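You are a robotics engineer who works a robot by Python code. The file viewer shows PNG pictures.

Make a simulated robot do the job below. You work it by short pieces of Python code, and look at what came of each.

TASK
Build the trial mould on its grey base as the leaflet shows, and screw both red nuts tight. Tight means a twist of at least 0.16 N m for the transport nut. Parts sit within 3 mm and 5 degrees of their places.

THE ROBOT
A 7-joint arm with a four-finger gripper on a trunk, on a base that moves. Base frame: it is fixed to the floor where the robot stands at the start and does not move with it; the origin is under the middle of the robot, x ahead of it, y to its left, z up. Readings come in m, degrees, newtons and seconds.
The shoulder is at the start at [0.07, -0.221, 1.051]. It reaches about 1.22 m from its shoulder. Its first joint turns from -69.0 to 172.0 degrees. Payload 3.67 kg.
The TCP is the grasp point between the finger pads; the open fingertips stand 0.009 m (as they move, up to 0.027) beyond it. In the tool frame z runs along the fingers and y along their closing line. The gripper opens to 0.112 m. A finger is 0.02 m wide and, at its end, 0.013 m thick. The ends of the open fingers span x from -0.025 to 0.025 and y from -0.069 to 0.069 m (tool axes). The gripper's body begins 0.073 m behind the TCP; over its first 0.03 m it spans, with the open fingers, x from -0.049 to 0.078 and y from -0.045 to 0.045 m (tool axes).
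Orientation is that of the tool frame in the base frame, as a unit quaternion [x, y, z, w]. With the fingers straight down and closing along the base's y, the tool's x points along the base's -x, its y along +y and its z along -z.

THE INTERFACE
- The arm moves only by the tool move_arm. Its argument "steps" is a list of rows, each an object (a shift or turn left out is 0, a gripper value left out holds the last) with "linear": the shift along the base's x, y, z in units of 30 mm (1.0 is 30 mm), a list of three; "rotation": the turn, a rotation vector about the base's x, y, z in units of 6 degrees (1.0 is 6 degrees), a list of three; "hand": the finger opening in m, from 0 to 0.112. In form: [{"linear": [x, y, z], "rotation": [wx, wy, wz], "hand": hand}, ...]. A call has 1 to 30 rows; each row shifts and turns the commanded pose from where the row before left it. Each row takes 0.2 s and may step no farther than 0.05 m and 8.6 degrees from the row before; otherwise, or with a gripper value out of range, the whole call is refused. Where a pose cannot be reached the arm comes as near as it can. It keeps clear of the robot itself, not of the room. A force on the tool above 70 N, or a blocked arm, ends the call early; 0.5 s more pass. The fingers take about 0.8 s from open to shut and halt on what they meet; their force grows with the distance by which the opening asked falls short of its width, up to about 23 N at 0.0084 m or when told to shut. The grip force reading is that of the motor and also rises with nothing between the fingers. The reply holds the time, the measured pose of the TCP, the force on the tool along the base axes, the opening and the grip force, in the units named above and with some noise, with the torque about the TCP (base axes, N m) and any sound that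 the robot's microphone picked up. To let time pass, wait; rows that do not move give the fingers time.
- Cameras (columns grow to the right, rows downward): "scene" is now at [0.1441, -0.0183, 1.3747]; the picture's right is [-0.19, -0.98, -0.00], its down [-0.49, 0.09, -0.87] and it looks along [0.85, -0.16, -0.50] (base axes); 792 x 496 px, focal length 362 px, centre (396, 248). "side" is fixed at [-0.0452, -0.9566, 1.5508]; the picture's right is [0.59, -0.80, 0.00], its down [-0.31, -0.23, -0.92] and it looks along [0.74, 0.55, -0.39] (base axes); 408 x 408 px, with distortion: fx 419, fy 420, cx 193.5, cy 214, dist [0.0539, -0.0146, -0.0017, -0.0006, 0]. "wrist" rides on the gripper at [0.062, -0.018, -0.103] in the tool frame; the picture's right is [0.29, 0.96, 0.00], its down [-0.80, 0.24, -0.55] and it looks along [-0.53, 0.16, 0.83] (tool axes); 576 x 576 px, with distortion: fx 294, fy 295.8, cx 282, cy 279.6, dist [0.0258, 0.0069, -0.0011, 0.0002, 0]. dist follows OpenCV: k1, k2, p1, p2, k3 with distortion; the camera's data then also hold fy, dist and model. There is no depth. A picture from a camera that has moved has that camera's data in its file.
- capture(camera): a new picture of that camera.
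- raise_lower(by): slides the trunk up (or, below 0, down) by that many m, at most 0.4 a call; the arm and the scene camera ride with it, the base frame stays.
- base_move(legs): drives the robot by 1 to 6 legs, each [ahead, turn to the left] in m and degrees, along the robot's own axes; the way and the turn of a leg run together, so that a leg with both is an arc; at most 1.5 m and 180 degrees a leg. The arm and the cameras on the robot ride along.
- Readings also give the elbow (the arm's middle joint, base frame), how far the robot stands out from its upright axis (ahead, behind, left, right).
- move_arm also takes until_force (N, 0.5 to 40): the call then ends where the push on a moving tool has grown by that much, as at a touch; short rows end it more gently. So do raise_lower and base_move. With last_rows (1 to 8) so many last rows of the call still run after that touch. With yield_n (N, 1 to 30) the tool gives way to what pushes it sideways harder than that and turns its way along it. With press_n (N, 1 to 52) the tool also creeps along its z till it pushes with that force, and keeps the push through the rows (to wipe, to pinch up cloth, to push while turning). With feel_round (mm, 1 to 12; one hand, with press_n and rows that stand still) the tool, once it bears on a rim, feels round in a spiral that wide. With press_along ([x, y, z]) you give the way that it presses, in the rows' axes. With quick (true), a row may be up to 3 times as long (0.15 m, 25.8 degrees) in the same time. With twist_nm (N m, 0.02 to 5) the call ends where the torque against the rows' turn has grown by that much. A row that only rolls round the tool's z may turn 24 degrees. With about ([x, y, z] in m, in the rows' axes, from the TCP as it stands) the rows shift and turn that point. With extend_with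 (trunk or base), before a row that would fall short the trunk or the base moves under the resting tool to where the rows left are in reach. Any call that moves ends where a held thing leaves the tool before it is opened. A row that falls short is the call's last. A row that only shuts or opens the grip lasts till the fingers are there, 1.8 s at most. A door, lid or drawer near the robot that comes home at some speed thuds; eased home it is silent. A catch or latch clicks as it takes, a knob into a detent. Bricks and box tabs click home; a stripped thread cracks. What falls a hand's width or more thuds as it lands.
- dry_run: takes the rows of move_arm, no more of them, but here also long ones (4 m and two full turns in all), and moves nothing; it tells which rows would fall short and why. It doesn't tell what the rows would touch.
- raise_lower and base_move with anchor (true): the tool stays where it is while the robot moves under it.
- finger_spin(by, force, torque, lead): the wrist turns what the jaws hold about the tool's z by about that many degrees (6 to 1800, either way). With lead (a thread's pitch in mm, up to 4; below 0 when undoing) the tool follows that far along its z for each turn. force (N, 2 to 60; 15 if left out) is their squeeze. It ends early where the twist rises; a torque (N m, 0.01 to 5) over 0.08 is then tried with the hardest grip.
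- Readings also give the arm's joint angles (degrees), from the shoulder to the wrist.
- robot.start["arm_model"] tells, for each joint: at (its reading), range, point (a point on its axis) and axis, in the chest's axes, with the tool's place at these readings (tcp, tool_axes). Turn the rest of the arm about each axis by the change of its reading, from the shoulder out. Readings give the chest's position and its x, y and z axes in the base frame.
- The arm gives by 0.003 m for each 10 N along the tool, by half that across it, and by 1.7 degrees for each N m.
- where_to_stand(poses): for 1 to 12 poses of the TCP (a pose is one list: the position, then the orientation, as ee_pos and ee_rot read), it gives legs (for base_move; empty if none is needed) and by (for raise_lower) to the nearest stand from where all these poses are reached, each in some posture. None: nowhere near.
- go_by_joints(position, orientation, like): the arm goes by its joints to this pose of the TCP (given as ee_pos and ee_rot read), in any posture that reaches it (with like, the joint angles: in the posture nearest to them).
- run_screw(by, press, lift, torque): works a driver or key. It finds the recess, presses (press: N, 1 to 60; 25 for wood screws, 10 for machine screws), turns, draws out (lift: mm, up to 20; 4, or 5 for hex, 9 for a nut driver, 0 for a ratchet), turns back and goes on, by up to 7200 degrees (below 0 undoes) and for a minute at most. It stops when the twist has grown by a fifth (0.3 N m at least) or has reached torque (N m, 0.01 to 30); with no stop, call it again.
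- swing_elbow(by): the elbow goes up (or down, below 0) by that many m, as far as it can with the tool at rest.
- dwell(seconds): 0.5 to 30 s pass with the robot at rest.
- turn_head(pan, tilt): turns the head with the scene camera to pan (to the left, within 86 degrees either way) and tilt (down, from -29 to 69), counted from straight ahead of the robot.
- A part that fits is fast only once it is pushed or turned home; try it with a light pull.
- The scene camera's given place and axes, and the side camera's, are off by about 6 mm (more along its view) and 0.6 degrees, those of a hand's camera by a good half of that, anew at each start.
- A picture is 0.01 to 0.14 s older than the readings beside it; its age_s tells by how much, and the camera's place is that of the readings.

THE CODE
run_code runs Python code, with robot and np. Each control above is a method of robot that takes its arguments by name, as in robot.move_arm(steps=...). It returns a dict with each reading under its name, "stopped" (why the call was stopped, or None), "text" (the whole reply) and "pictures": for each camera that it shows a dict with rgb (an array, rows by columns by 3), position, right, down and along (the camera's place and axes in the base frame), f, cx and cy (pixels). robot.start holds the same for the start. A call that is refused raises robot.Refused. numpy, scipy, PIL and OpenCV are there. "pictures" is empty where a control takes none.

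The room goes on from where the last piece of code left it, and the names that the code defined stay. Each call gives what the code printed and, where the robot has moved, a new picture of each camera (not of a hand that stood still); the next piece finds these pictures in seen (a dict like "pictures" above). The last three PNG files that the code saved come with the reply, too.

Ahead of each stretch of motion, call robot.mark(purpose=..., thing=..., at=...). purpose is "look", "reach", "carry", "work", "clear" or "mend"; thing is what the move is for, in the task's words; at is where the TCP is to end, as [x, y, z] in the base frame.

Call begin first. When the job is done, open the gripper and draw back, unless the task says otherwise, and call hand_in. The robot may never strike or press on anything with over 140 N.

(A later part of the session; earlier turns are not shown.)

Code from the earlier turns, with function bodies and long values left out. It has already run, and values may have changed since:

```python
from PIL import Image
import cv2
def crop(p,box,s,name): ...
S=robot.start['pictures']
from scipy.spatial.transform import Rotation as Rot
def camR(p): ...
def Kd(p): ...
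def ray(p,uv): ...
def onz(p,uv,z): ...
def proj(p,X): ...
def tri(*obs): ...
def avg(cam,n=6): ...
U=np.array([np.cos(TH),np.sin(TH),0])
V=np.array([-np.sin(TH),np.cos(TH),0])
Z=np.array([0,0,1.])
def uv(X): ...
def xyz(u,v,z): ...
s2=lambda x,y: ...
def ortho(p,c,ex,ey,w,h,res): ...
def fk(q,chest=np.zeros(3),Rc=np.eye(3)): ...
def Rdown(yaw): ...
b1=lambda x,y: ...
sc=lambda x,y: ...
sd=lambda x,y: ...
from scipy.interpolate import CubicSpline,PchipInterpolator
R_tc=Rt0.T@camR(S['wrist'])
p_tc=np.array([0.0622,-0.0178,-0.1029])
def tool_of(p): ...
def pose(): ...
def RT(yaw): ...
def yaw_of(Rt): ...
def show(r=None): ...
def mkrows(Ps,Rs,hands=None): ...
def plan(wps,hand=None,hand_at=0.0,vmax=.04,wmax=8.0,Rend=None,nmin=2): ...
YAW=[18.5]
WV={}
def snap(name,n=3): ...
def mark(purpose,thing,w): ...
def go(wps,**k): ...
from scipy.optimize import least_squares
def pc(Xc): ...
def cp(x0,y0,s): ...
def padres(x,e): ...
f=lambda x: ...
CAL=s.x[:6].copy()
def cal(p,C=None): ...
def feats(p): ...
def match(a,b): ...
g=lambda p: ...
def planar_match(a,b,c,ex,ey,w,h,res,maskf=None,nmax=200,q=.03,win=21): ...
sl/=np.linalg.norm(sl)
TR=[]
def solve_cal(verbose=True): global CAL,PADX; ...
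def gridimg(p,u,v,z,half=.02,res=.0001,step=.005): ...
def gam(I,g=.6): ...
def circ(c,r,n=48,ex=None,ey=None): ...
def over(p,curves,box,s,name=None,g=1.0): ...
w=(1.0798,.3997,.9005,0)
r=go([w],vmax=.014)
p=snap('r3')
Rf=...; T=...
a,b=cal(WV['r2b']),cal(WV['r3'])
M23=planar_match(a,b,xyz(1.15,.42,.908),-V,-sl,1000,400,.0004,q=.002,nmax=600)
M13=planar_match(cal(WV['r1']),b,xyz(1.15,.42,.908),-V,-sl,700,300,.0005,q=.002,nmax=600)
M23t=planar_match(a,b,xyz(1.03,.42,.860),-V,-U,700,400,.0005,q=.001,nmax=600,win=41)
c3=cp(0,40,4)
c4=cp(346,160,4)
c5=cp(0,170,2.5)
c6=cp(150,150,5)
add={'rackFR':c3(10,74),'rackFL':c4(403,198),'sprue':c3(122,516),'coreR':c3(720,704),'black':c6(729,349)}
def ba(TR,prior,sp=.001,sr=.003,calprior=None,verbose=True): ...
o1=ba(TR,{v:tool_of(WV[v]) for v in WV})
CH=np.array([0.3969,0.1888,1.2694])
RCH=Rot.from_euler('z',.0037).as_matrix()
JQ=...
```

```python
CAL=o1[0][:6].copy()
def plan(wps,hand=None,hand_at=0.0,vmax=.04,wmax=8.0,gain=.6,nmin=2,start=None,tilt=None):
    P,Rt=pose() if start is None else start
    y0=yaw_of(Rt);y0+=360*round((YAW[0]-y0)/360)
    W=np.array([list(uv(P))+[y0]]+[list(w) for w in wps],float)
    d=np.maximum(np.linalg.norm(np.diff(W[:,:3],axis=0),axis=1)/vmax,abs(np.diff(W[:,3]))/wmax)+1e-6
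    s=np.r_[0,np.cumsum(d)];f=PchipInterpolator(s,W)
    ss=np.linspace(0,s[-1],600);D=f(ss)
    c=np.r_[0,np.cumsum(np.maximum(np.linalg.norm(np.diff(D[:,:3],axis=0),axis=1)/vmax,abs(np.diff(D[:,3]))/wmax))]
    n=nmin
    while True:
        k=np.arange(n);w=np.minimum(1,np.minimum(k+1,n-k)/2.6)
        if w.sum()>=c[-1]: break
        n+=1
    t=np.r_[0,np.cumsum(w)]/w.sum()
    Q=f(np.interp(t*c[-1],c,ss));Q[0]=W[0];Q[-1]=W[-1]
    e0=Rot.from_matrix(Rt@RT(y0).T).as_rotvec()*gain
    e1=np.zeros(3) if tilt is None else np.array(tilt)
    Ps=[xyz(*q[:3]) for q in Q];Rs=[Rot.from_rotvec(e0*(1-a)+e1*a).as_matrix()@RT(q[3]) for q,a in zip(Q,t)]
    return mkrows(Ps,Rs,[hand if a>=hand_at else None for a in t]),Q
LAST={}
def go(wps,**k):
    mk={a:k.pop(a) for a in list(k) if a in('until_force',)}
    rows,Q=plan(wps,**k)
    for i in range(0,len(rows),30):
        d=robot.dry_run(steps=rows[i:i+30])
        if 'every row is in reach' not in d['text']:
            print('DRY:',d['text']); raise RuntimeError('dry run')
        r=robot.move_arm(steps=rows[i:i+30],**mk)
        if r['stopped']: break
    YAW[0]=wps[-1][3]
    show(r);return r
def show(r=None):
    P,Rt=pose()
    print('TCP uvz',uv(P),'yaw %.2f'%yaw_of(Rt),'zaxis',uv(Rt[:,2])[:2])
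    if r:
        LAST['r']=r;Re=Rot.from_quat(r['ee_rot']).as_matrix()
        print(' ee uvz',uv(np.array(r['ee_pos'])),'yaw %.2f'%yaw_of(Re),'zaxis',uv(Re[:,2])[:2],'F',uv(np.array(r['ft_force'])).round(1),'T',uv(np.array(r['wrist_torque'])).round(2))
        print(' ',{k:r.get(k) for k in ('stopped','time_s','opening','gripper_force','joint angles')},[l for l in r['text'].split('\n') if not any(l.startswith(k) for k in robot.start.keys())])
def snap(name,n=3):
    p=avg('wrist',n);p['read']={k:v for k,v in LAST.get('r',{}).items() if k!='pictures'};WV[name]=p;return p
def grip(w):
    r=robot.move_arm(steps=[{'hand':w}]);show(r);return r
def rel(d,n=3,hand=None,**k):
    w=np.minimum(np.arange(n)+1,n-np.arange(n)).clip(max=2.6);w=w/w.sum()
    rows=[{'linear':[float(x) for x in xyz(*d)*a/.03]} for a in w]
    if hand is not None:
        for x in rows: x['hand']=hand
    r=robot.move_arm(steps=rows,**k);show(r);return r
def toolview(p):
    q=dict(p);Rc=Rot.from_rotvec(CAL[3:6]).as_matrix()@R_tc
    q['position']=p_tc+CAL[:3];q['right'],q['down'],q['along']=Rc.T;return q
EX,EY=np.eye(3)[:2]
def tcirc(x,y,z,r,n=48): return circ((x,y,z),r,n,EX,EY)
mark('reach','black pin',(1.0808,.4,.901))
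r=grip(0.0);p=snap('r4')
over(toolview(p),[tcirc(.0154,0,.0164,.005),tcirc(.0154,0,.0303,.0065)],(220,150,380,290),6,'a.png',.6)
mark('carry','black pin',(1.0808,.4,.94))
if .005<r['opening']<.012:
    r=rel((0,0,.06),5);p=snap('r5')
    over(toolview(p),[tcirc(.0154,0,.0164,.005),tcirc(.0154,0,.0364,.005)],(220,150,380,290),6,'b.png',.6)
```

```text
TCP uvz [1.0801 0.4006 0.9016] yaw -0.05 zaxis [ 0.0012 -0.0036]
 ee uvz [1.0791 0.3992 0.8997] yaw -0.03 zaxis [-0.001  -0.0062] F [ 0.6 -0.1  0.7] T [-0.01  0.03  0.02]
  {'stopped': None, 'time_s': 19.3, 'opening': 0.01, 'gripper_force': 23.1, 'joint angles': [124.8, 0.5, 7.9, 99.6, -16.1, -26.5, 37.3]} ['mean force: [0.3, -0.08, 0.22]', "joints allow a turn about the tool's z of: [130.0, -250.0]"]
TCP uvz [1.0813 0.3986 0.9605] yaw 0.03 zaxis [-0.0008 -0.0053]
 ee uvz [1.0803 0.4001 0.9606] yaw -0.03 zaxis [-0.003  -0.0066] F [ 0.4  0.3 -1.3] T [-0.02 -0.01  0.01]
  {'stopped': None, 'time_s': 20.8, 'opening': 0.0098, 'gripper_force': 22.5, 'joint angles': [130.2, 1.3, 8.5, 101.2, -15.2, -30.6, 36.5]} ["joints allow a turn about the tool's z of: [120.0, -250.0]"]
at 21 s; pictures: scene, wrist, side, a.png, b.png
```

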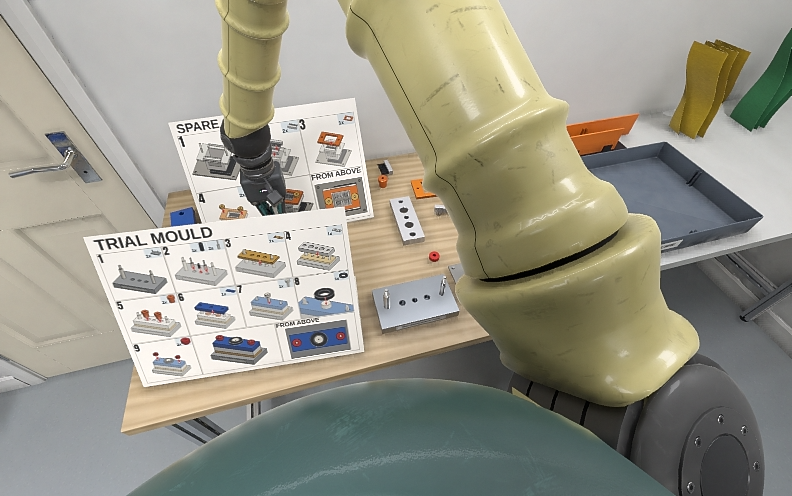

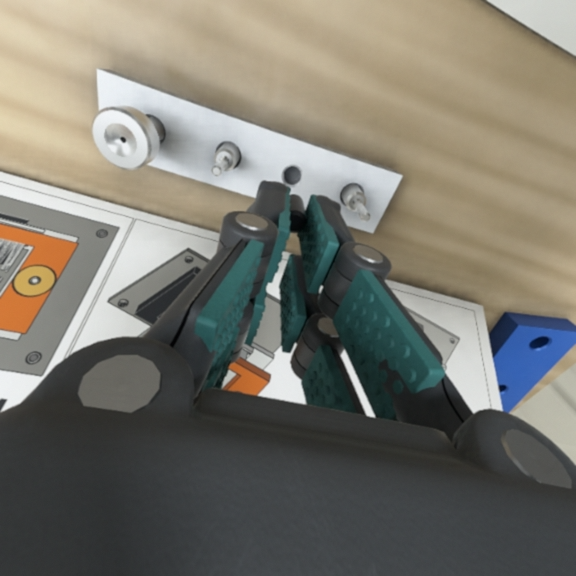

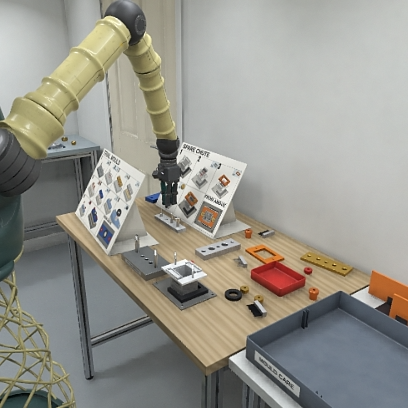

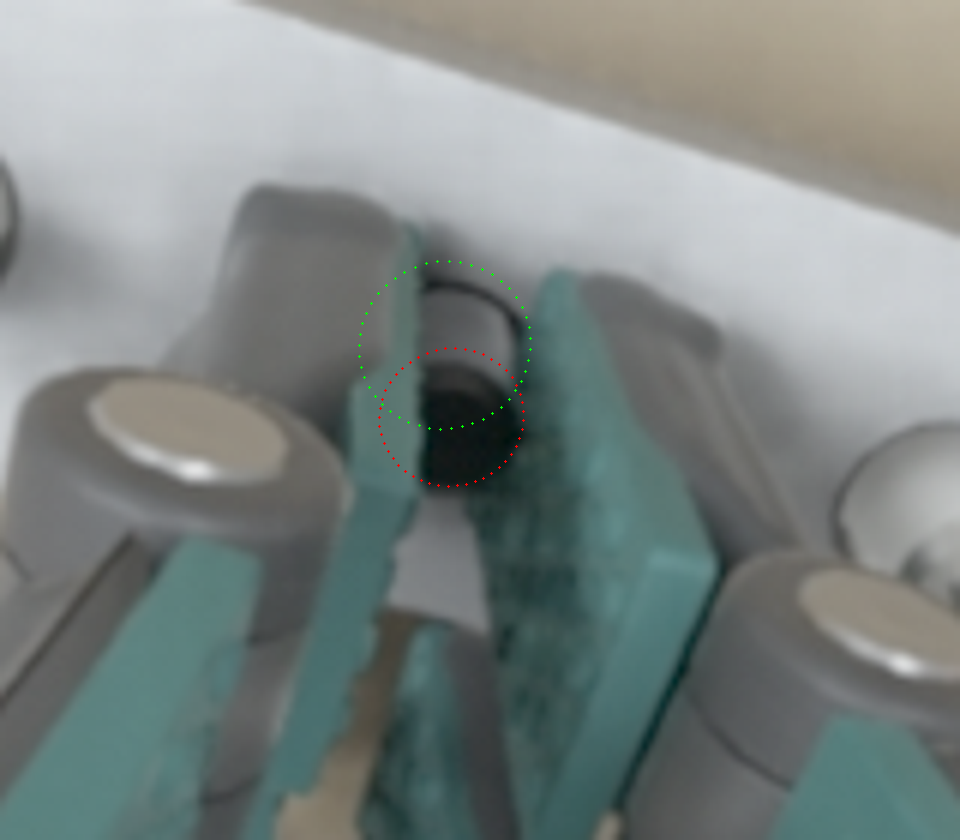

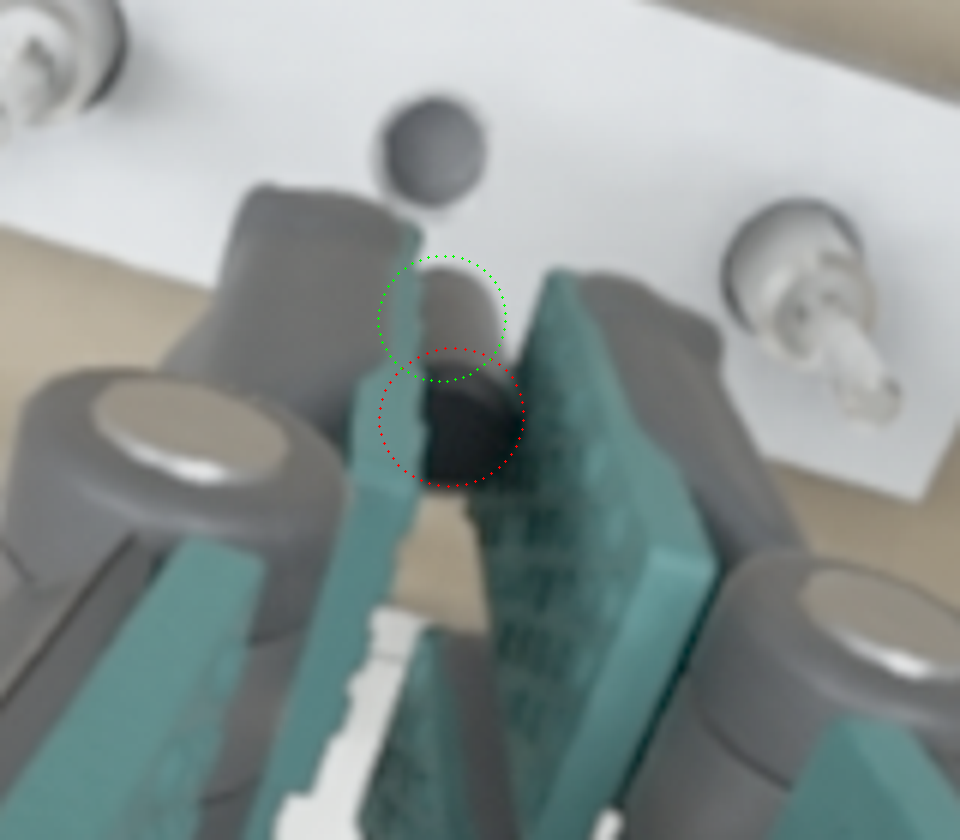

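```python
mark('carry','black pin',(.845,.146,.911))
r=go([(1.07,.26,.99,0),(.985,.155,1.005,0),(.845,.146,.99,0)])
p=snap('b1');SCb=avg('scene',3)
Image.fromarray(ortho(cal(p),xyz(.83,.146,.881),-V,-U,1200,800,.0002)).save('a.png')
crop(p,(130,40,440,260),4,'b.png')
```

```text
TCP uvz [0.8442 0.1474 0.9896] yaw -0.05 zaxis [ 0.0014 -0.006 ]
 ee uvz [0.8438 0.1461 0.9893] yaw -0.03 zaxis [-0.001  -0.0062] F [0.5 0.9 0.2] T [ 0.02 -0.03 -0.03]
  {'stopped': None, 'time_s': 23.8, 'opening': 0.0098, 'gripper_force': 22.4, 'joint angles': [148.3, 9.4, -11.6, 142.2, -23.4, -5.3, 27.4]} ["joints allow a turn about the tool's z of: [240.0, -250.0]"]
at 24 s; pictures: scene, wrist, side, a.png, b.png
```

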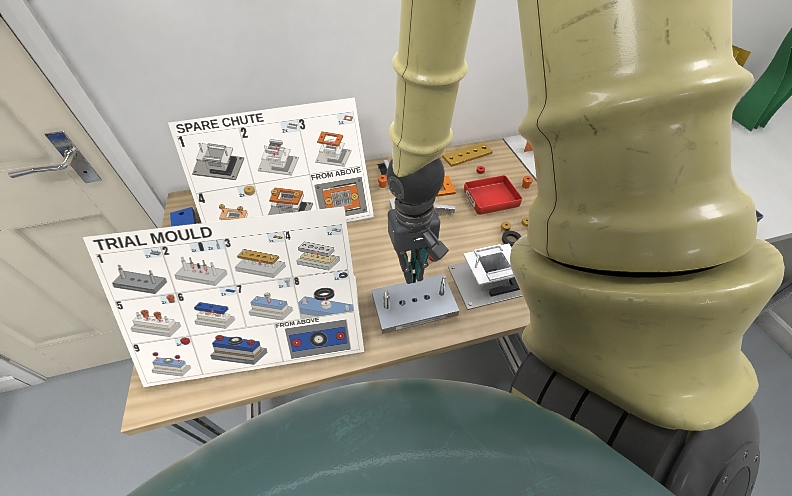

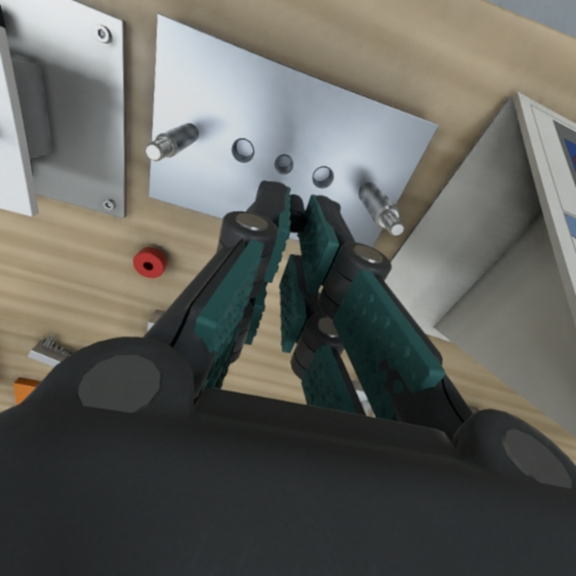

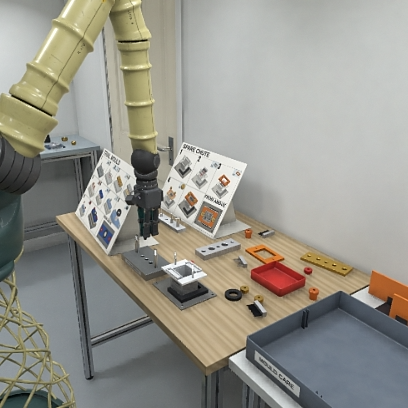

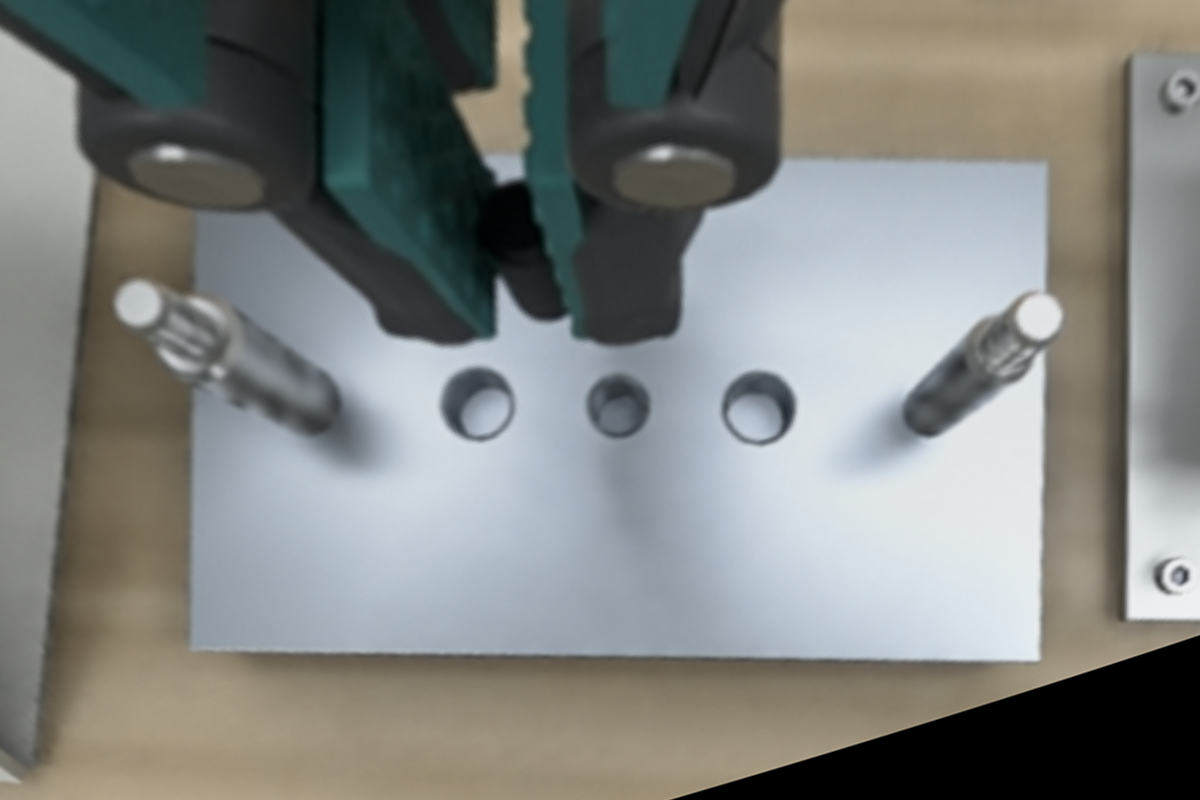

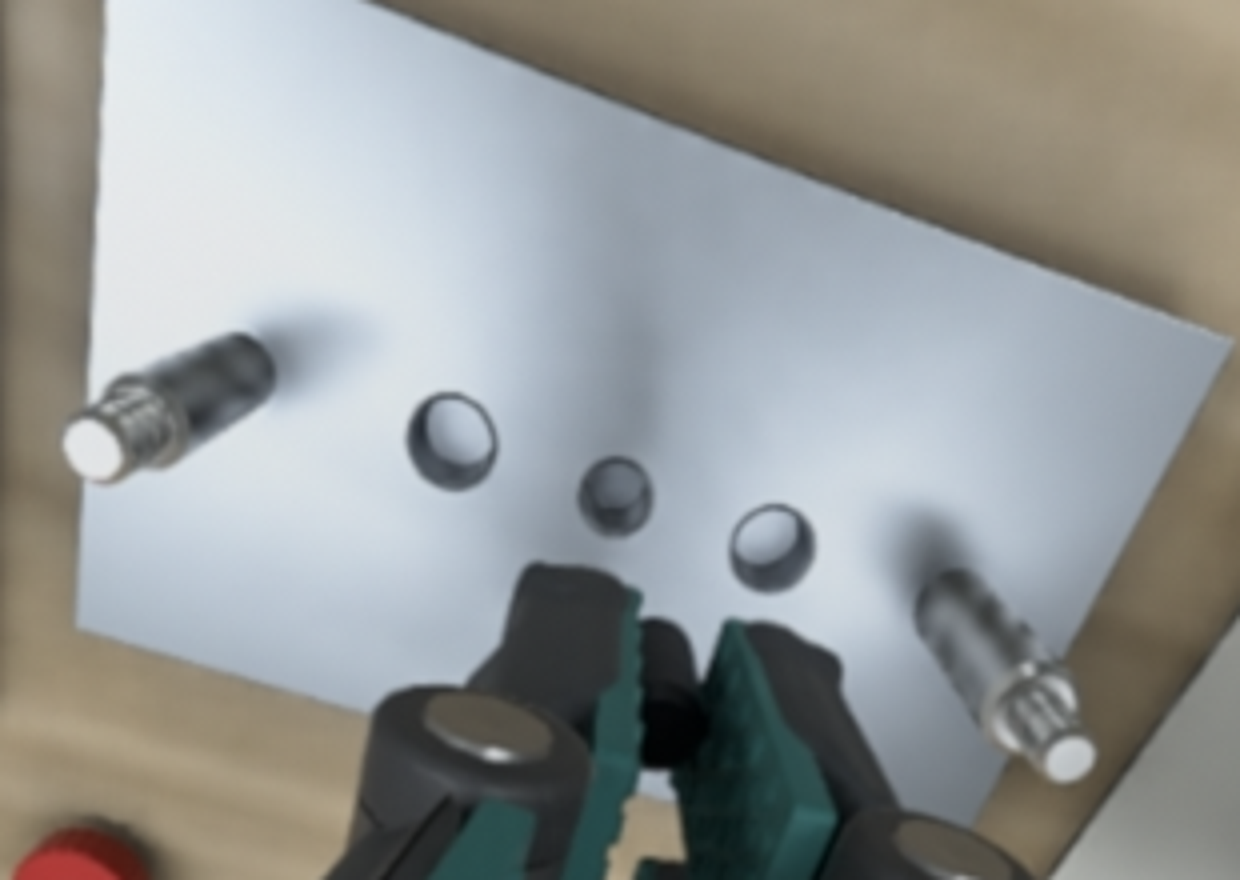

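```python
from scipy.ndimage import map_coordinates
def ztip(op): 
    s=(op/2-.0176)/.05;return .027-.05*(1-np.sqrt(1-s*s))
def gmask(op):
    m=np.zeros((576,576),np.uint8);tv=toolview(S['wrist'])
    cv2.fillPoly(m,[np.array([(0,408),(30,392),(55,358),(95,338),(140,334),(175,347),(194,372),(196,392),(210,386),(440,427),(455,432),(470,410),(500,405),(540,422),(576,452),(576,576),(0,576)],np.int32)],1)
    h=op/2;zt=ztip(op);t=np.linspace(0,2*np.pi,12)
    for s in(-1,1):
        for xs in((.0045,.0255),(-.0255,-.0045)):
            kn=[(h+.0125+.009*np.cos(a),zt-.042+.009*np.sin(a)) for a in t]
            for yz in([(h,zt),(h+.014,zt),(h,zt-.04),(h+.016,zt-.04)],kn,[(h+.0125+.0125*np.cos(a),zt-.042+.0125*np.sin(a)*(np.sin(a)<0)) for a in t]+[(.03+.013*np.cos(a),-.066+.011*np.sin(a)) for a in t]):
                X=np.array([(x,s*y,z) for x in xs for y,z in yz])
                q=proj(tv,X).clip(-3000,3000)
                cv2.fillConvexPoly(m,cv2.convexHull(q.astype(np.int32)),1)
    return cv2.dilate(m,np.ones((7,7),np.uint8))
def prior_of(p):
    P,Rt=tool_of(p);r=p.get('read')
    if r and np.linalg.norm(np.array(r['ee_pos'])-P)<.005:
        Re=Rot.from_quat(r['ee_rot']).as_matrix()
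        return (P+np.array(r['ee_pos']))/2,Rot.from_rotvec(Rot.from_matrix(Re@Rt.T).as_rotvec()/2).as_matrix()@Rt
    return P,Rt
def frame(u,v,yaw):
    a=np.radians(yaw);e1=np.cos(a)*U+np.sin(a)*V;e2=-np.sin(a)*U+np.cos(a)*V;c=xyz(u,v,0)
    return lambda x,y,z:c+x*e1+y*e2+z*Z
def seg(a,b,n=14):
    t=np.linspace(.06,.94,n)[:,None];return (a+(b-a)*t,np.tile((b-a)/np.linalg.norm(b-a),(n,1)))
def cir(c,r,n=20,a0=0,a1=360,e1=None,e2=None):
    e1=U if e1 is None else e1;e2=V if e2 is None else e2
    t=np.radians(np.linspace(a0,a1,n,endpoint=(a1-a0)<359))[:,None];return (c+r*(np.cos(t)*e1+np.sin(t)*e2),-np.sin(t)*e1+np.cos(t)*e2)
def rect(F,hx,hy,z,n=(16,8)):
    c=[F(-hx,-hy,z),F(-hx,hy,z),F(hx,hy,z),F(hx,-hy,z)]
    return [seg(c[i],c[(i+1)%4],n[i%2]) for i in range(4)]
OP={'s1':.112,'r1':.112,'r2':.0223,'r2b':.0223,'r3':.0223}
POSE={}
def efit(views,model,par,sig,sp=.0007,sr=.0015,fitcal=False,ranges=(5,3,2,1.5),verbose=True,thr=5,init=None,pts=None):
    """model(par,view,(P,Rt)) -> list of (points,tangents). sig: dict of free params"""
    global CAL
    keys=list(sig);nv=len(views);pr={v:prior_of(WV[v]) for v in views}
    nk=len(keys);x=np.zeros(nk+6*nv+(9 if fitcal else 0))
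    for i,v in enumerate(views):
        if v in POSE: x[nk+6*i:nk+6*i+6]=np.r_[(POSE[v][0]-pr[v][0])/sp,Rot.from_matrix(POSE[v][1]@pr[v][1].T).as_rotvec()/sr]
    if fitcal: x[-9:]=np.r_[CAL,.0089,.0263,.0004]*1000
    mk={v:gmask(OP.get(v) or WV[v]['read']['opening']) for v in views}
    im={v:cv2.GaussianBlur((WV[v]['rgb']/255.)**1.0*255,(0,0),.6) for v in views}
    def unp(x):
        q=dict(par);q.update({k:par[k]+x[i]*sig[k] for i,k in enumerate(keys)})
        C=x[-9:-3]/1000 if fitcal else CAL
        ps={v:(pr[v][0]+x[nk+6*i:nk+6*i+3]*sp,Rot.from_rotvec(x[nk+6*i+3:nk+6*i+6]*sr).as_matrix()@pr[v][1]) for i,v in enumerate(views)}
        Rc=Rot.from_rotvec(C[3:6]).as_matrix()@R_tc
        return q,ps,{v:(P+Rt@(p_tc+C[:3]),Rt@Rc) for v,(P,Rt) in ps.items()}
    def pj(q,ps,cs,v,tan=False):
        cu=model(q,v,ps[v]);X=np.vstack([c[0] for c in cu]);a=pc((X-cs[v][0])@cs[v][1])
        if not tan: return a
        T=np.vstack([c[1] for c in cu]);d=pc((X+1e-4*T-cs[v][0])@cs[v][1])-a;d/=np.linalg.norm(d,axis=1)[:,None]
        return a,np.c_[-d[:,1],d[:,0]]
    for rg in ranges:
        q,ps,cs=unp(x);ob={}
        for v in views:
            a,n=pj(q,ps,cs,v,True);t=np.arange(-rg-.5,rg+.51,.25)
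            Pp=a[:,None]+t[None,:,None]*n[:,None]
            I=np.stack([map_coordinates(im[v][...,c],[Pp[...,1],Pp[...,0]],order=3,mode='nearest') for c in range(3)],-1)
            G=np.linalg.norm(I[:,4:]-I[:,:-4],axis=-1)/1.732;tt=t[2:-2];j=G.argmax(1);ii=np.arange(len(a))
            ok=(j>0)&(j<len(tt)-1)&(G.max(1)>thr)&(a.min(1)>4)&(a.max(1)<571)
            jj=j.clip(1,len(tt)-2);den=G[ii,jj-1]-2*G[ii,jj]+G[ii,jj+1]
            off=tt[jj]+.125*(G[ii,jj-1]-G[ii,jj+1])/np.where(abs(den)<1e-9,-1,den)
            e=a+off[:,None]*n;ai=e.round().clip(0,575).astype(int);ok&=mk[v][ai[:,1],ai[:,0]]==0
            ob[v]=(ok,e[ok],n[ok])
        def eres(x):
            q,ps,cs=unp(x);return [((pj(q,ps,cs,v)[ob[v][0]]-ob[v][1])*ob[v][2]).sum(1) for v in views]
        c0=max(.25,rg/5)
        def res(x):
            e=np.concatenate(eres(x));e=np.sign(e)*c0*np.sqrt(np.log1p((e/c0)**2))/.3
            out=[e,x[:nk+6*nv]]
            if pts:
                q,ps,cs=unp(x)
                out+=[(pc((fn(q,ps[v])-cs[v][0])@cs[v][1])[0]-np.array(u))/sg for v,fn,u,sg in pts]
            if fitcal:
                y=x[-9:]/1000;out+=[padres(y,y[6:])/.6,y[:3]/.004,y[3:6]/.006,[(y[6]-.009)/.0005,(y[7]-.026)/.002,y[8]/.0007]]
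            return np.concatenate(out)
        s=least_squares(res,x,max_nfev=15);x=s.x
    q,ps,cs=unp(x);POSE.update(ps);sd_=np.sqrt(np.diag(np.linalg.inv(s.jac.T@s.jac)))
    if fitcal: CAL=x[-9:-3]/1000;print('CAL',x[-9:].round(2),sd_[-9:].round(2))
    if verbose:
        print({k:(round(float(q[k]),5),round(float(sd_[i]*sig[k]),5)) for i,k in enumerate(keys)})
        for v,e in zip(views,eres(x)): print(v,uv(ps[v][0]),'yaw %.2f'%yaw_of(ps[v][1]),uv(ps[v][1][:,2])[:2],'d',uv(ps[v][0]-pr[v][0]),'n',len(e),'med %.2f'%np.median(abs(e)))
    LAST['ob']=ob
    return q
def view(v):
    p=WV[v];P,Rt=POSE.get(v) or prior_of(p);q=dict(p);Rc=Rt@Rot.from_rotvec(CAL[3:6]).as_matrix()@R_tc
    q['position']=P+Rt@(p_tc+CAL[:3]);q['right'],q['down'],q['along']=Rc.T;return q
def draw(v,model,q,box,s,name,g=.8,extra=()):
    return over(view(v),[c[0] for c in model(q,v,POSE.get(v) or prior_of(WV[v]))]+list(extra),box,s,name,g)
def intool(v,X): P,Rt=POSE[v];return Rt.T@(X-P)
def m_rack(q,v,ps):
    F=frame(q['ru'],q['rv'],q['ryaw']);cu=rect(F,q['rw'],q['rl'],q['rz'],(30,8))
    if v=='r5': cu.append(cir(F(0,q['h2'],q['rz']),q['rh']))
    return cu
def m_base(q,v,ps):
    F=frame(q['bu'],q['bv'],q['byaw']);cu=rect(F,q['bw'],q['bl'],q['bz'],(24,14))
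    cu+=[cir(F(0,s*q['hp'],q['bz']),q['hr']) for s in(-1,1)]
    if v=='b1': cu.append(cir(F(0,0,q['bz']),q['hr0']))
    cu+=[cir(F(0,s*q['pp'],q['pz']),q['sr'],12) for s in(-1,1)]
    return cu
def m_all(q,v,ps): return m_rack(q,v,ps) if v[0]=='r' else m_base(q,v,ps)
Q0=dict(ru=1.0657,rv=.377,ryaw=-.3,rw=.02,rl=.089,rz=.8708,h2=.023,rh=.006,bu=.8289,bv=.1424,byaw=-.7,bw=.05,bl=.085,bz=.881,hp=.028,hr=.0073,hr0=.0062,pp=.062,pz=.942,sr=.0035)
SG={k:(1. if 'yaw' in k else .003) for k in Q0};SG['bl']=.0003
import time;t0=time.time()
Q=efit(['r1','r2b','r3','r4','r5','b1'],m_all,Q0,SG,fitcal=True);print(time.time()-t0)
print('pin in tool',intool('r4',frame(Q['ru'],Q['rv'],Q['ryaw'])(0,Q['h2'],Q['rz'])))
draw('b1',m_all,Q,(130,0,440,260),4,'a.png');draw('r5',m_all,Q,(80,50,420,250),4,'b.png')
Image.fromarray((WV['b1']['rgb']*(1-.5*gmask(.0098)[...,None])+gmask(.0098)[...,None]*np.array([100,0,0])).astype(np.uint8)).save('c.png')
```

```text
CAL [-3.56 -0.82  3.47 -2.45  2.06  1.95  9.02 26.55  0.39] [0.28 0.26 0.57 1.53 2.27 1.68 0.47 0.59 0.14]
{'ru': (1.06543, 0.00046), 'rv': (0.37664, 0.00036), 'ryaw': (-0.44195, 0.10131), 'rw': (0.02005, 0.00011), 'rl': (0.0888, 0.00046), 'rz': (0.87161, 0.0011), 'h2': (0.02325, 0.00017), 'rh': (0.00563, 7e-05), 'bu': (0.82809, 0.00075), 'bv': (0.14173, 0.0007), 'byaw': (-0.79297, 0.13029), 'bw': (0.04988, 0.00018), 'bl': (0.08505, 0.00029), 'bz': (0.88067, 0.00104), 'hp': (0.02802, 0.00011), 'hr': (0.00741, 4e-05), 'hr0': (0.00635, 5e-05), 'pp': (0.06207, 0.00032), 'pz': (0.94537, 0.00107), 'sr': (0.00307, 4e-05)}
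r1 [1.0696 0.4029 1.0603] yaw -0.00 [-0.0009 -0.0026] d [-0.0001  0.0004 -0.    ] n 73 med 0.05
r2b [1.076  0.3999 0.955 ] yaw -0.01 [-0.0026  0.0074] d [0.0004 0.0004 0.0003] n 52 med 0.07
r3 [1.0806 0.4    0.9011] yaw 0.03 [-0.0006 -0.0054] d [-0.0007 -0.001   0.    ] n 46 med 0.07
r4 [1.0801 0.4    0.9004] yaw 0.02 [ 0.0004 -0.0053] d [ 0.0005  0.     -0.0002] n 46 med 0.06
r5 [1.0807 0.3995 0.9604] yaw -0.00 [-0.0018 -0.0057] d [-0.0001  0.0002 -0.0001] n 72 med 0.07
b1 [0.844  0.1468 0.9893] yaw -0.04 [-0.0001 -0.0058] d [ 0.      0.     -0.0002] n 134 med 0.09
2.3195831775665283
pin in tool [0.0145 0.0001 0.0288]
at 24 s; pictures: a.png, b.png, c.png
```

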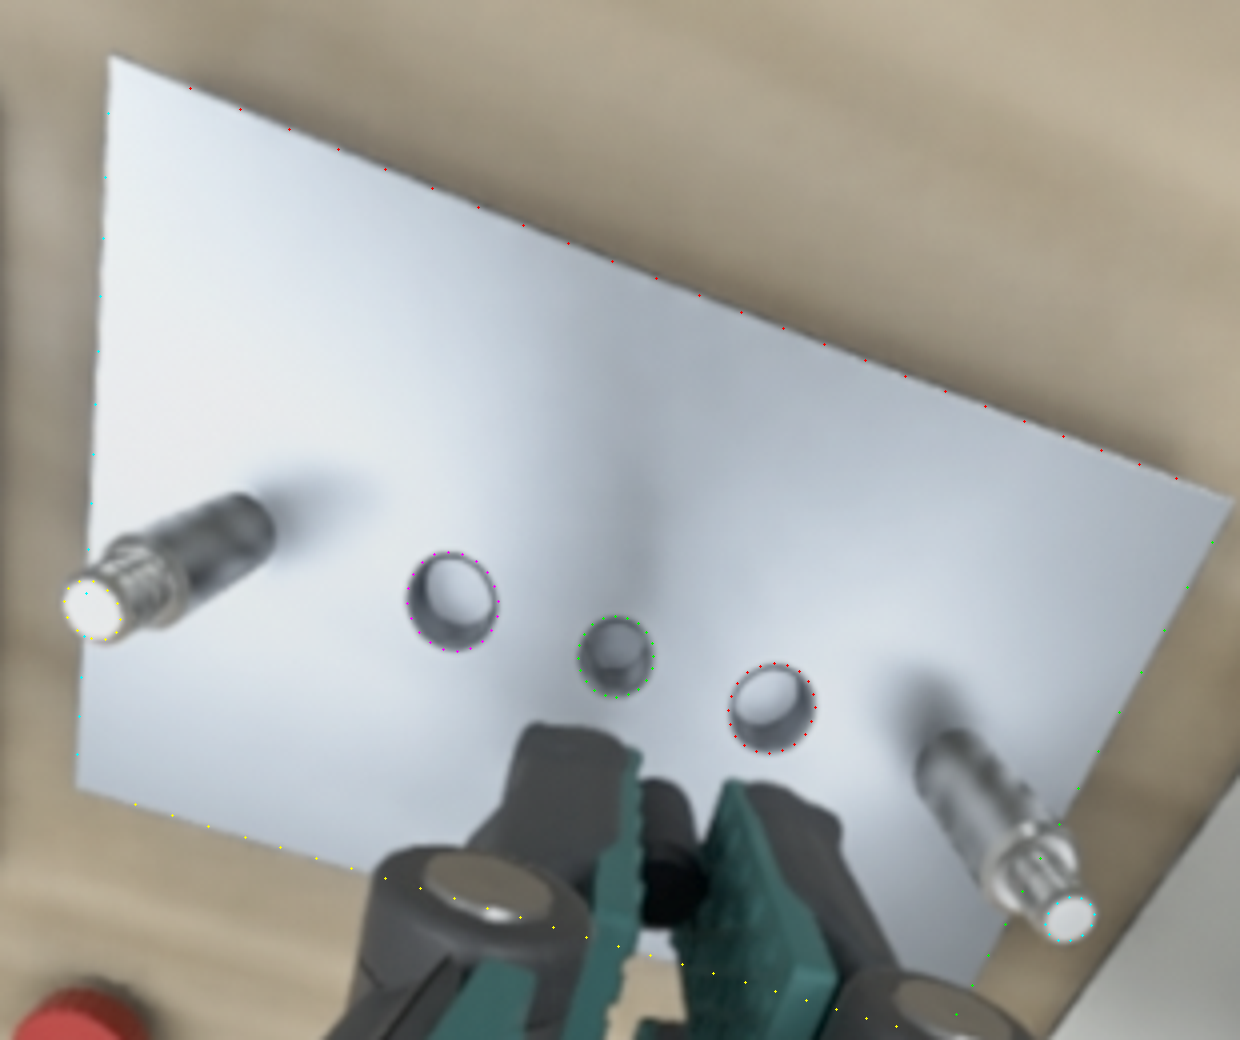

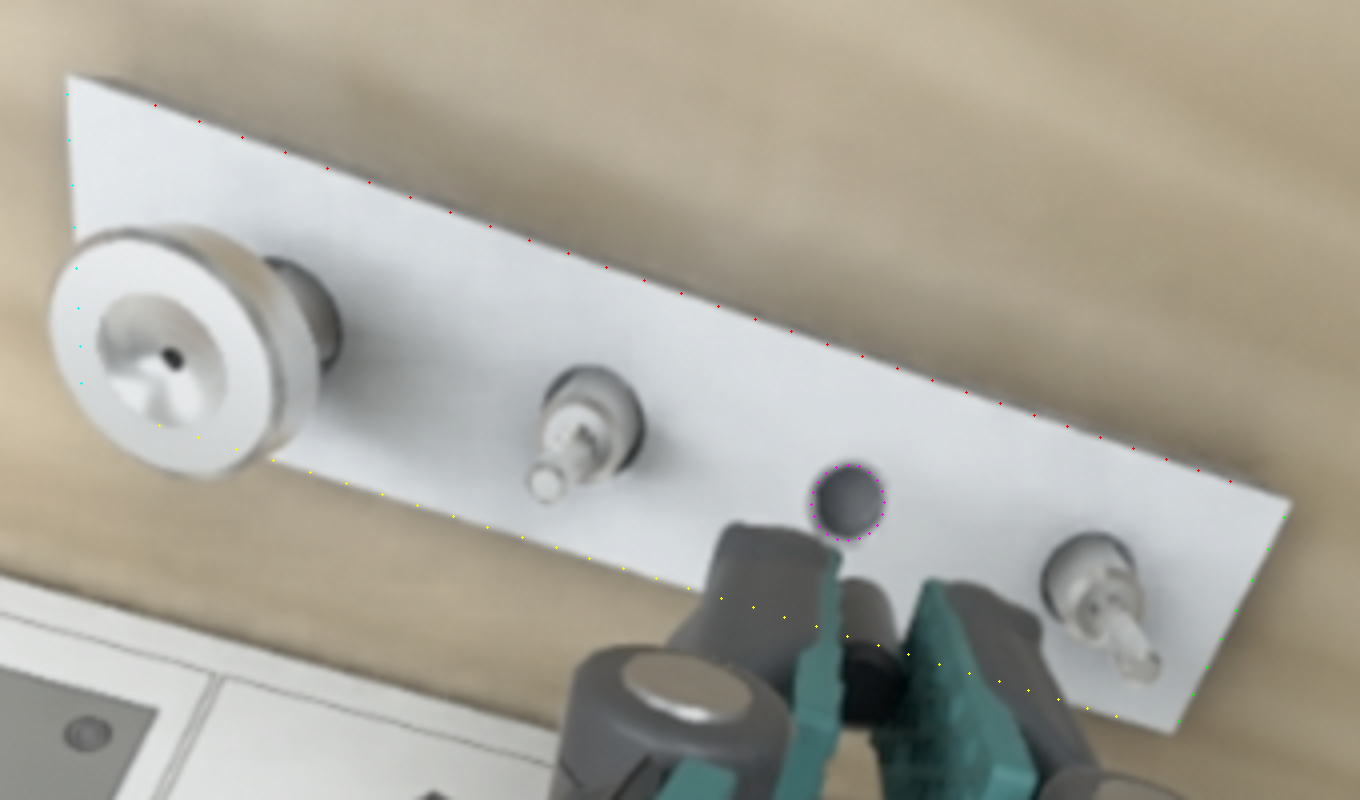

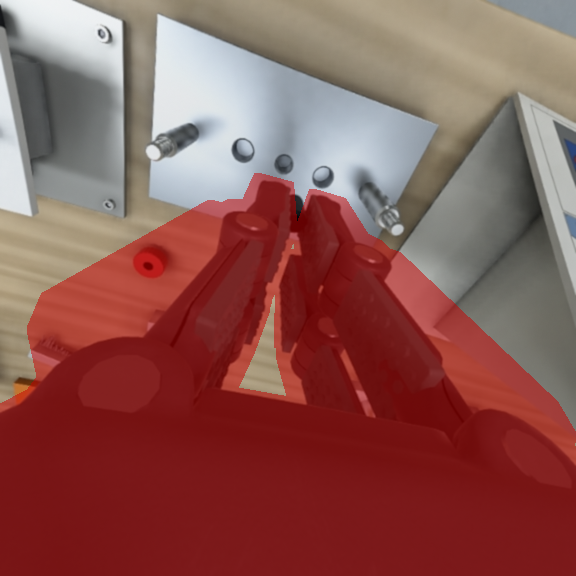

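```python
def BF(): return frame(Q['bu'],Q['bv'],Q['byaw'])
def aim(X,pt,yaw):
    T=X-RT(yaw)@np.array(pt);return (*uv(T),yaw)
def locate(name,model=None,**k):
    snap(name);efit([name],model or m_all,Q,{},sp=.001,sr=.0015,**k);return POSE[name]
pin=np.array([.0145,0,.0385])
w=aim(BF()(0,0,Q['bz']+.005),pin,0)
mark('carry','black pin',(w[0],w[1],.909))
r=go([w],vmax=.018,start=POSE['b1'])
P,Rt=locate('b2');print('pin tip - hole',uv(P+Rt@pin-BF()(0,0,Q['bz'])))
draw('b2',m_all,Q,(60,100,480,340),3,'a.png',extra=[circ(BF()(0,0,Q['bz']),.00635)]);
```

```text
TCP uvz [0.8427 0.1416 0.9245] yaw 0.05 zaxis [0.0016 0.0048]
 ee uvz [0.8421 0.1407 0.9255] yaw -0.14 zaxis [0.0033 0.0046] F [ 0.3  0.3 -0.4] T [ 0.01 -0.01 -0.02]
  {'stopped': None, 'time_s': 25.5, 'opening': 0.0098, 'gripper_force': 23.0, 'joint angles': [138.3, 9.3, -12.1, 140.7, -23.2, 3.6, 26.7]} ["joints allow a turn about the tool's z of: [260.0, -190.0]"]
{}
b2 [0.8427 0.1414 0.9243] yaw -0.07 [-0.0017  0.0031] d [ 0.0004  0.0003 -0.0007] n 80 med 0.17
pin tip - hole [ 0.0001 -0.0002  0.0051]
at 25 s; pictures: scene, wrist, side, a.png
```

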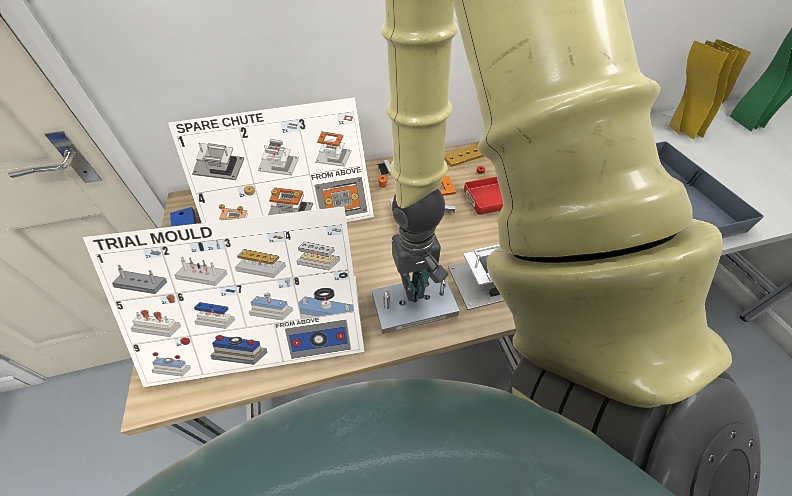

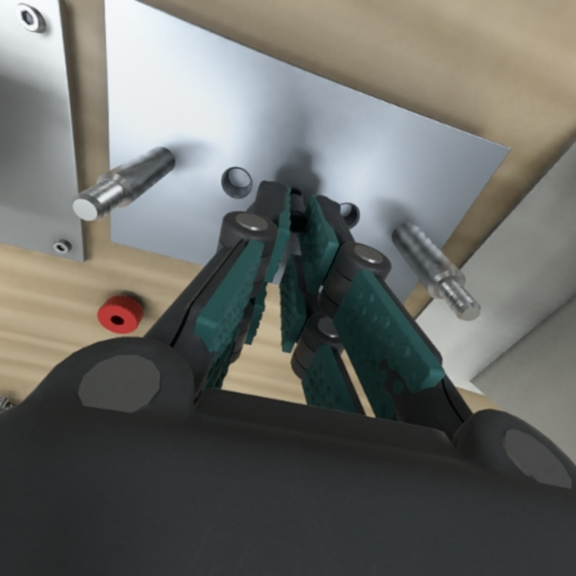

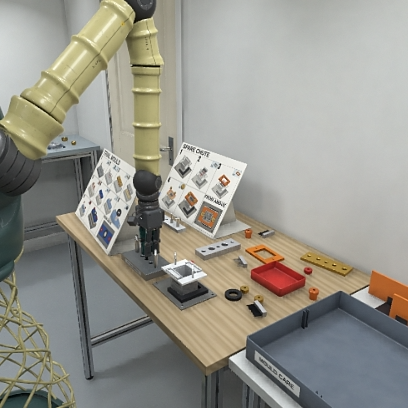

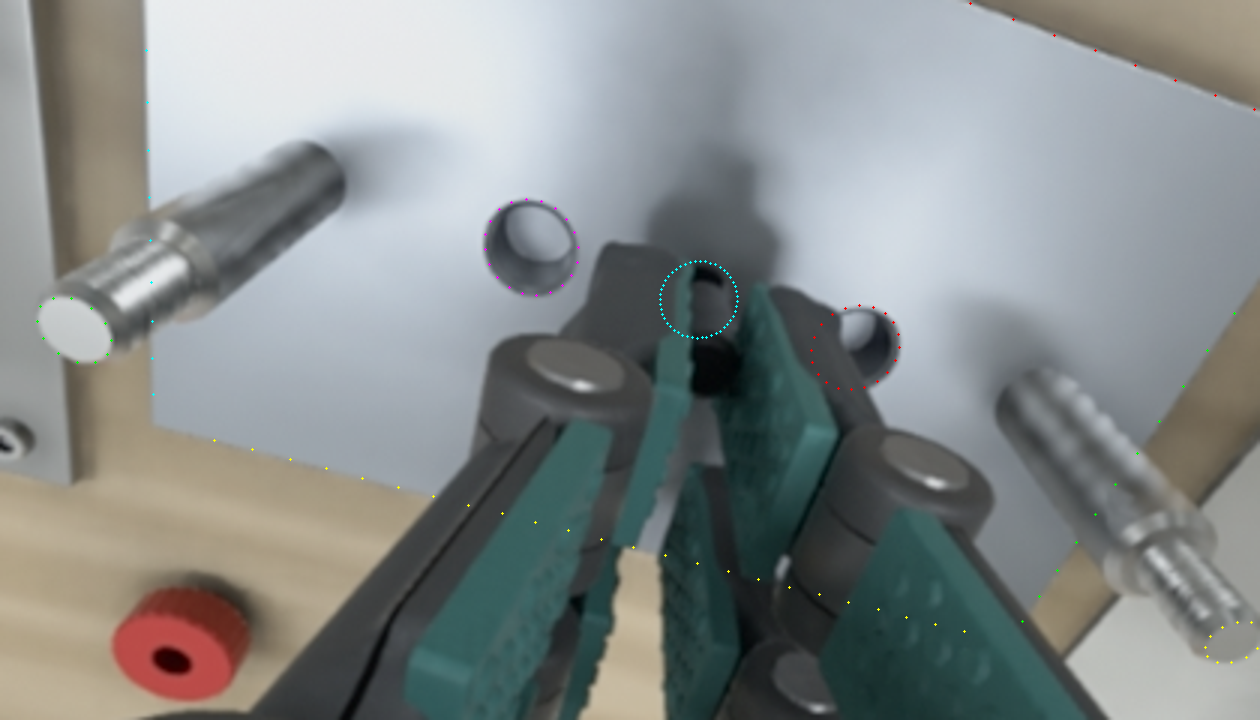

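```python
mark('carry','black pin',(.8427,.1416,.908))
r=rel((0,0.0002,-.0163),5,until_force=4)
P,Rt=locate('b3');print('pin tip - hole',uv(P+Rt@pin-BF()(0,0,Q['bz'])))
draw('b3',m_all,Q,(200,140,400,290),6,'a.png',.5,extra=[circ(BF()(0,0,Q['bz']),.00635)]);
```

```text
TCP uvz [0.8431 0.1411 0.9095] yaw -0.04 zaxis [-0.0006  0.0046]
 ee uvz [0.843  0.1409 0.9098] yaw -0.14 zaxis [0.0017 0.0023] F [-0.2 -0.1  0.7] T [0.04 0.03 0.  ]
  {'stopped': "stopped in row 5: the force on the tool changed by as much as was asked; the commanded pose now lies on the row's line, as far along as the tool got", 'time_s': 27.3, 'opening': 0.0098, 'gripper_force': 22.4, 'joint angles': [135.9, 9.1, -12.0, 140.0, -22.9, 5.2, 26.7]} ["joints allow a turn about the tool's z of: [260.0, -170.0]"]
{}
b3 [0.8429 0.1418 0.9091] yaw -0.10 [-0.0022  0.004 ] d [-0.0002  0.0008 -0.0005] n 74 med 0.22
pin tip - hole [ 0.0002  0.0002 -0.01  ]
at 27 s; pictures: scene, wrist, side, a.png
```

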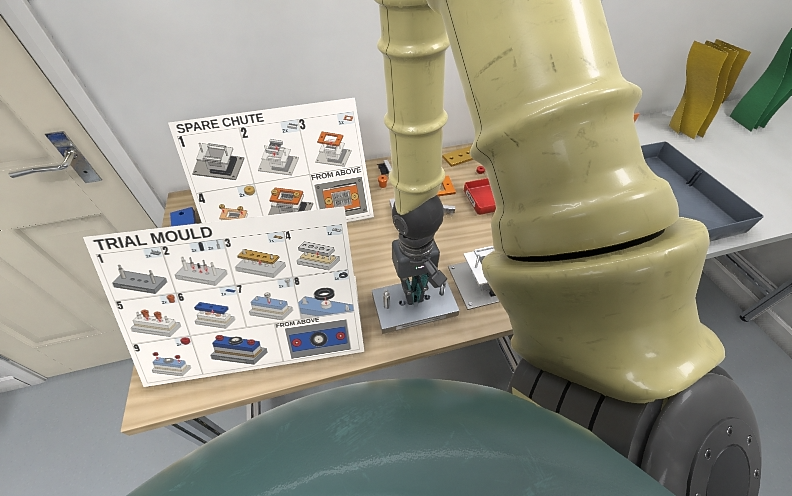

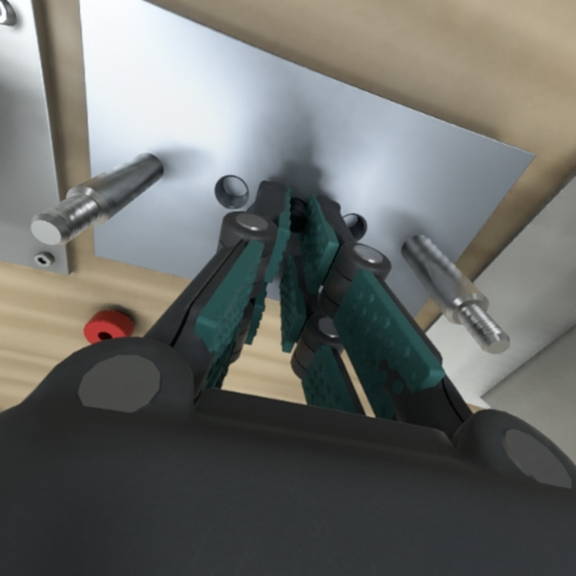

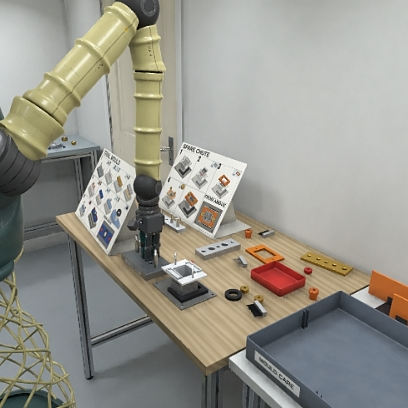

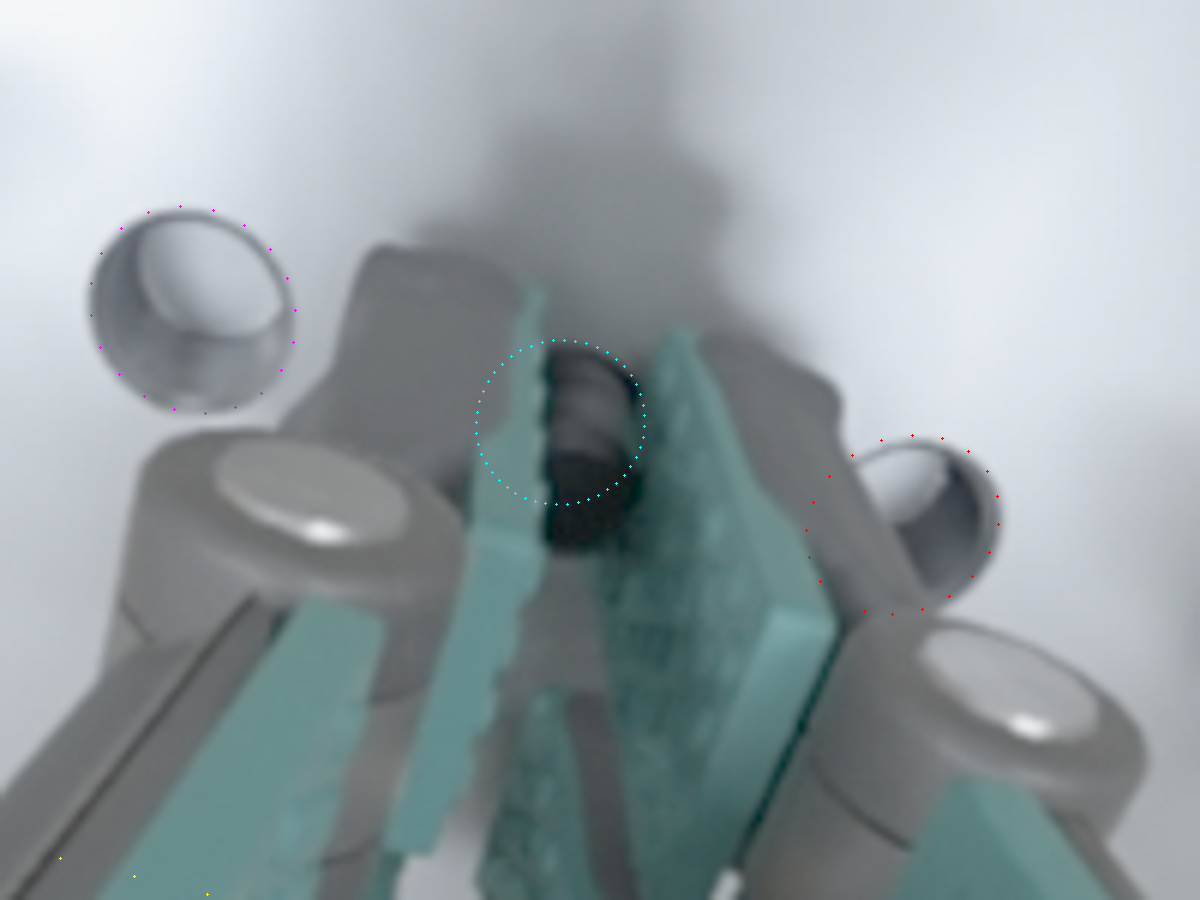

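```python
mark('clear','black pin',(.843,.142,.985))
r=grip(0.02)
r=rel((0,0,.075),5)
P,Rt=locate('b4')
draw('b4',m_all,Q,(130,60,440,260),4,'a.png',.7,extra=[circ(BF()(0,0,Q['bz']+.012),.005)])
RF=lambda:frame(Q['ru'],Q['rv'],Q['ryaw'])
X=RF()(0,Q['h2']-.04,0)
print(uv(X))
over(view('r3'),[circ(X+Z*Q['rz'],.007),circ(X+Z*.8895,.006),circ(X+Z*.9115,.0025)],(150,150,250,240),9,'b.png');
```

```text
TCP uvz [0.8429 0.1425 0.9108] yaw -0.05 zaxis [0.     0.0015]
 ee uvz [0.8429 0.1407 0.9101] yaw -0.14 zaxis [0.0017 0.0023] F [-1.6 -1.   2.9] T [-0.03 -0.01 -0.01]
  {'stopped': None, 'time_s': 27.8, 'opening': 0.0194, 'gripper_force': 0.0, 'joint angles': [136.0, 9.0, -11.9, 139.9, -22.8, 5.0, 26.8]} ['mean force: [-0.27, 0.53, 2.94]', "joints allow a turn about the tool's z of: [260.0, -170.0]"]
TCP uvz [0.8416 0.1425 0.9861] yaw -0.02 zaxis [0.0029 0.004 ]
 ee uvz [0.8425 0.1409 0.9865] yaw -0.14 zaxis [0.0033 0.0046] F [-0.5 -0.1  0.1] T [-0.03  0.02  0.01]
  {'stopped': None, 'time_s': 29.2, 'opening': 0.0194, 'gripper_force': 0.0, 'joint angles': [147.9, 10.2, -12.3, 142.3, -22.8, -4.5, 25.7]} ["joints allow a turn about the tool's z of: [240.0, -250.0]"]
{}
b4 [0.8429 0.1424 0.985 ] yaw -0.09 [0.0009 0.0038] d [ 0.0008  0.0007 -0.0013] n 115 med 0.09
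[1.0653 0.3599 0.    ]
at 29 s; pictures: scene, wrist, side, a.png, b.png
```

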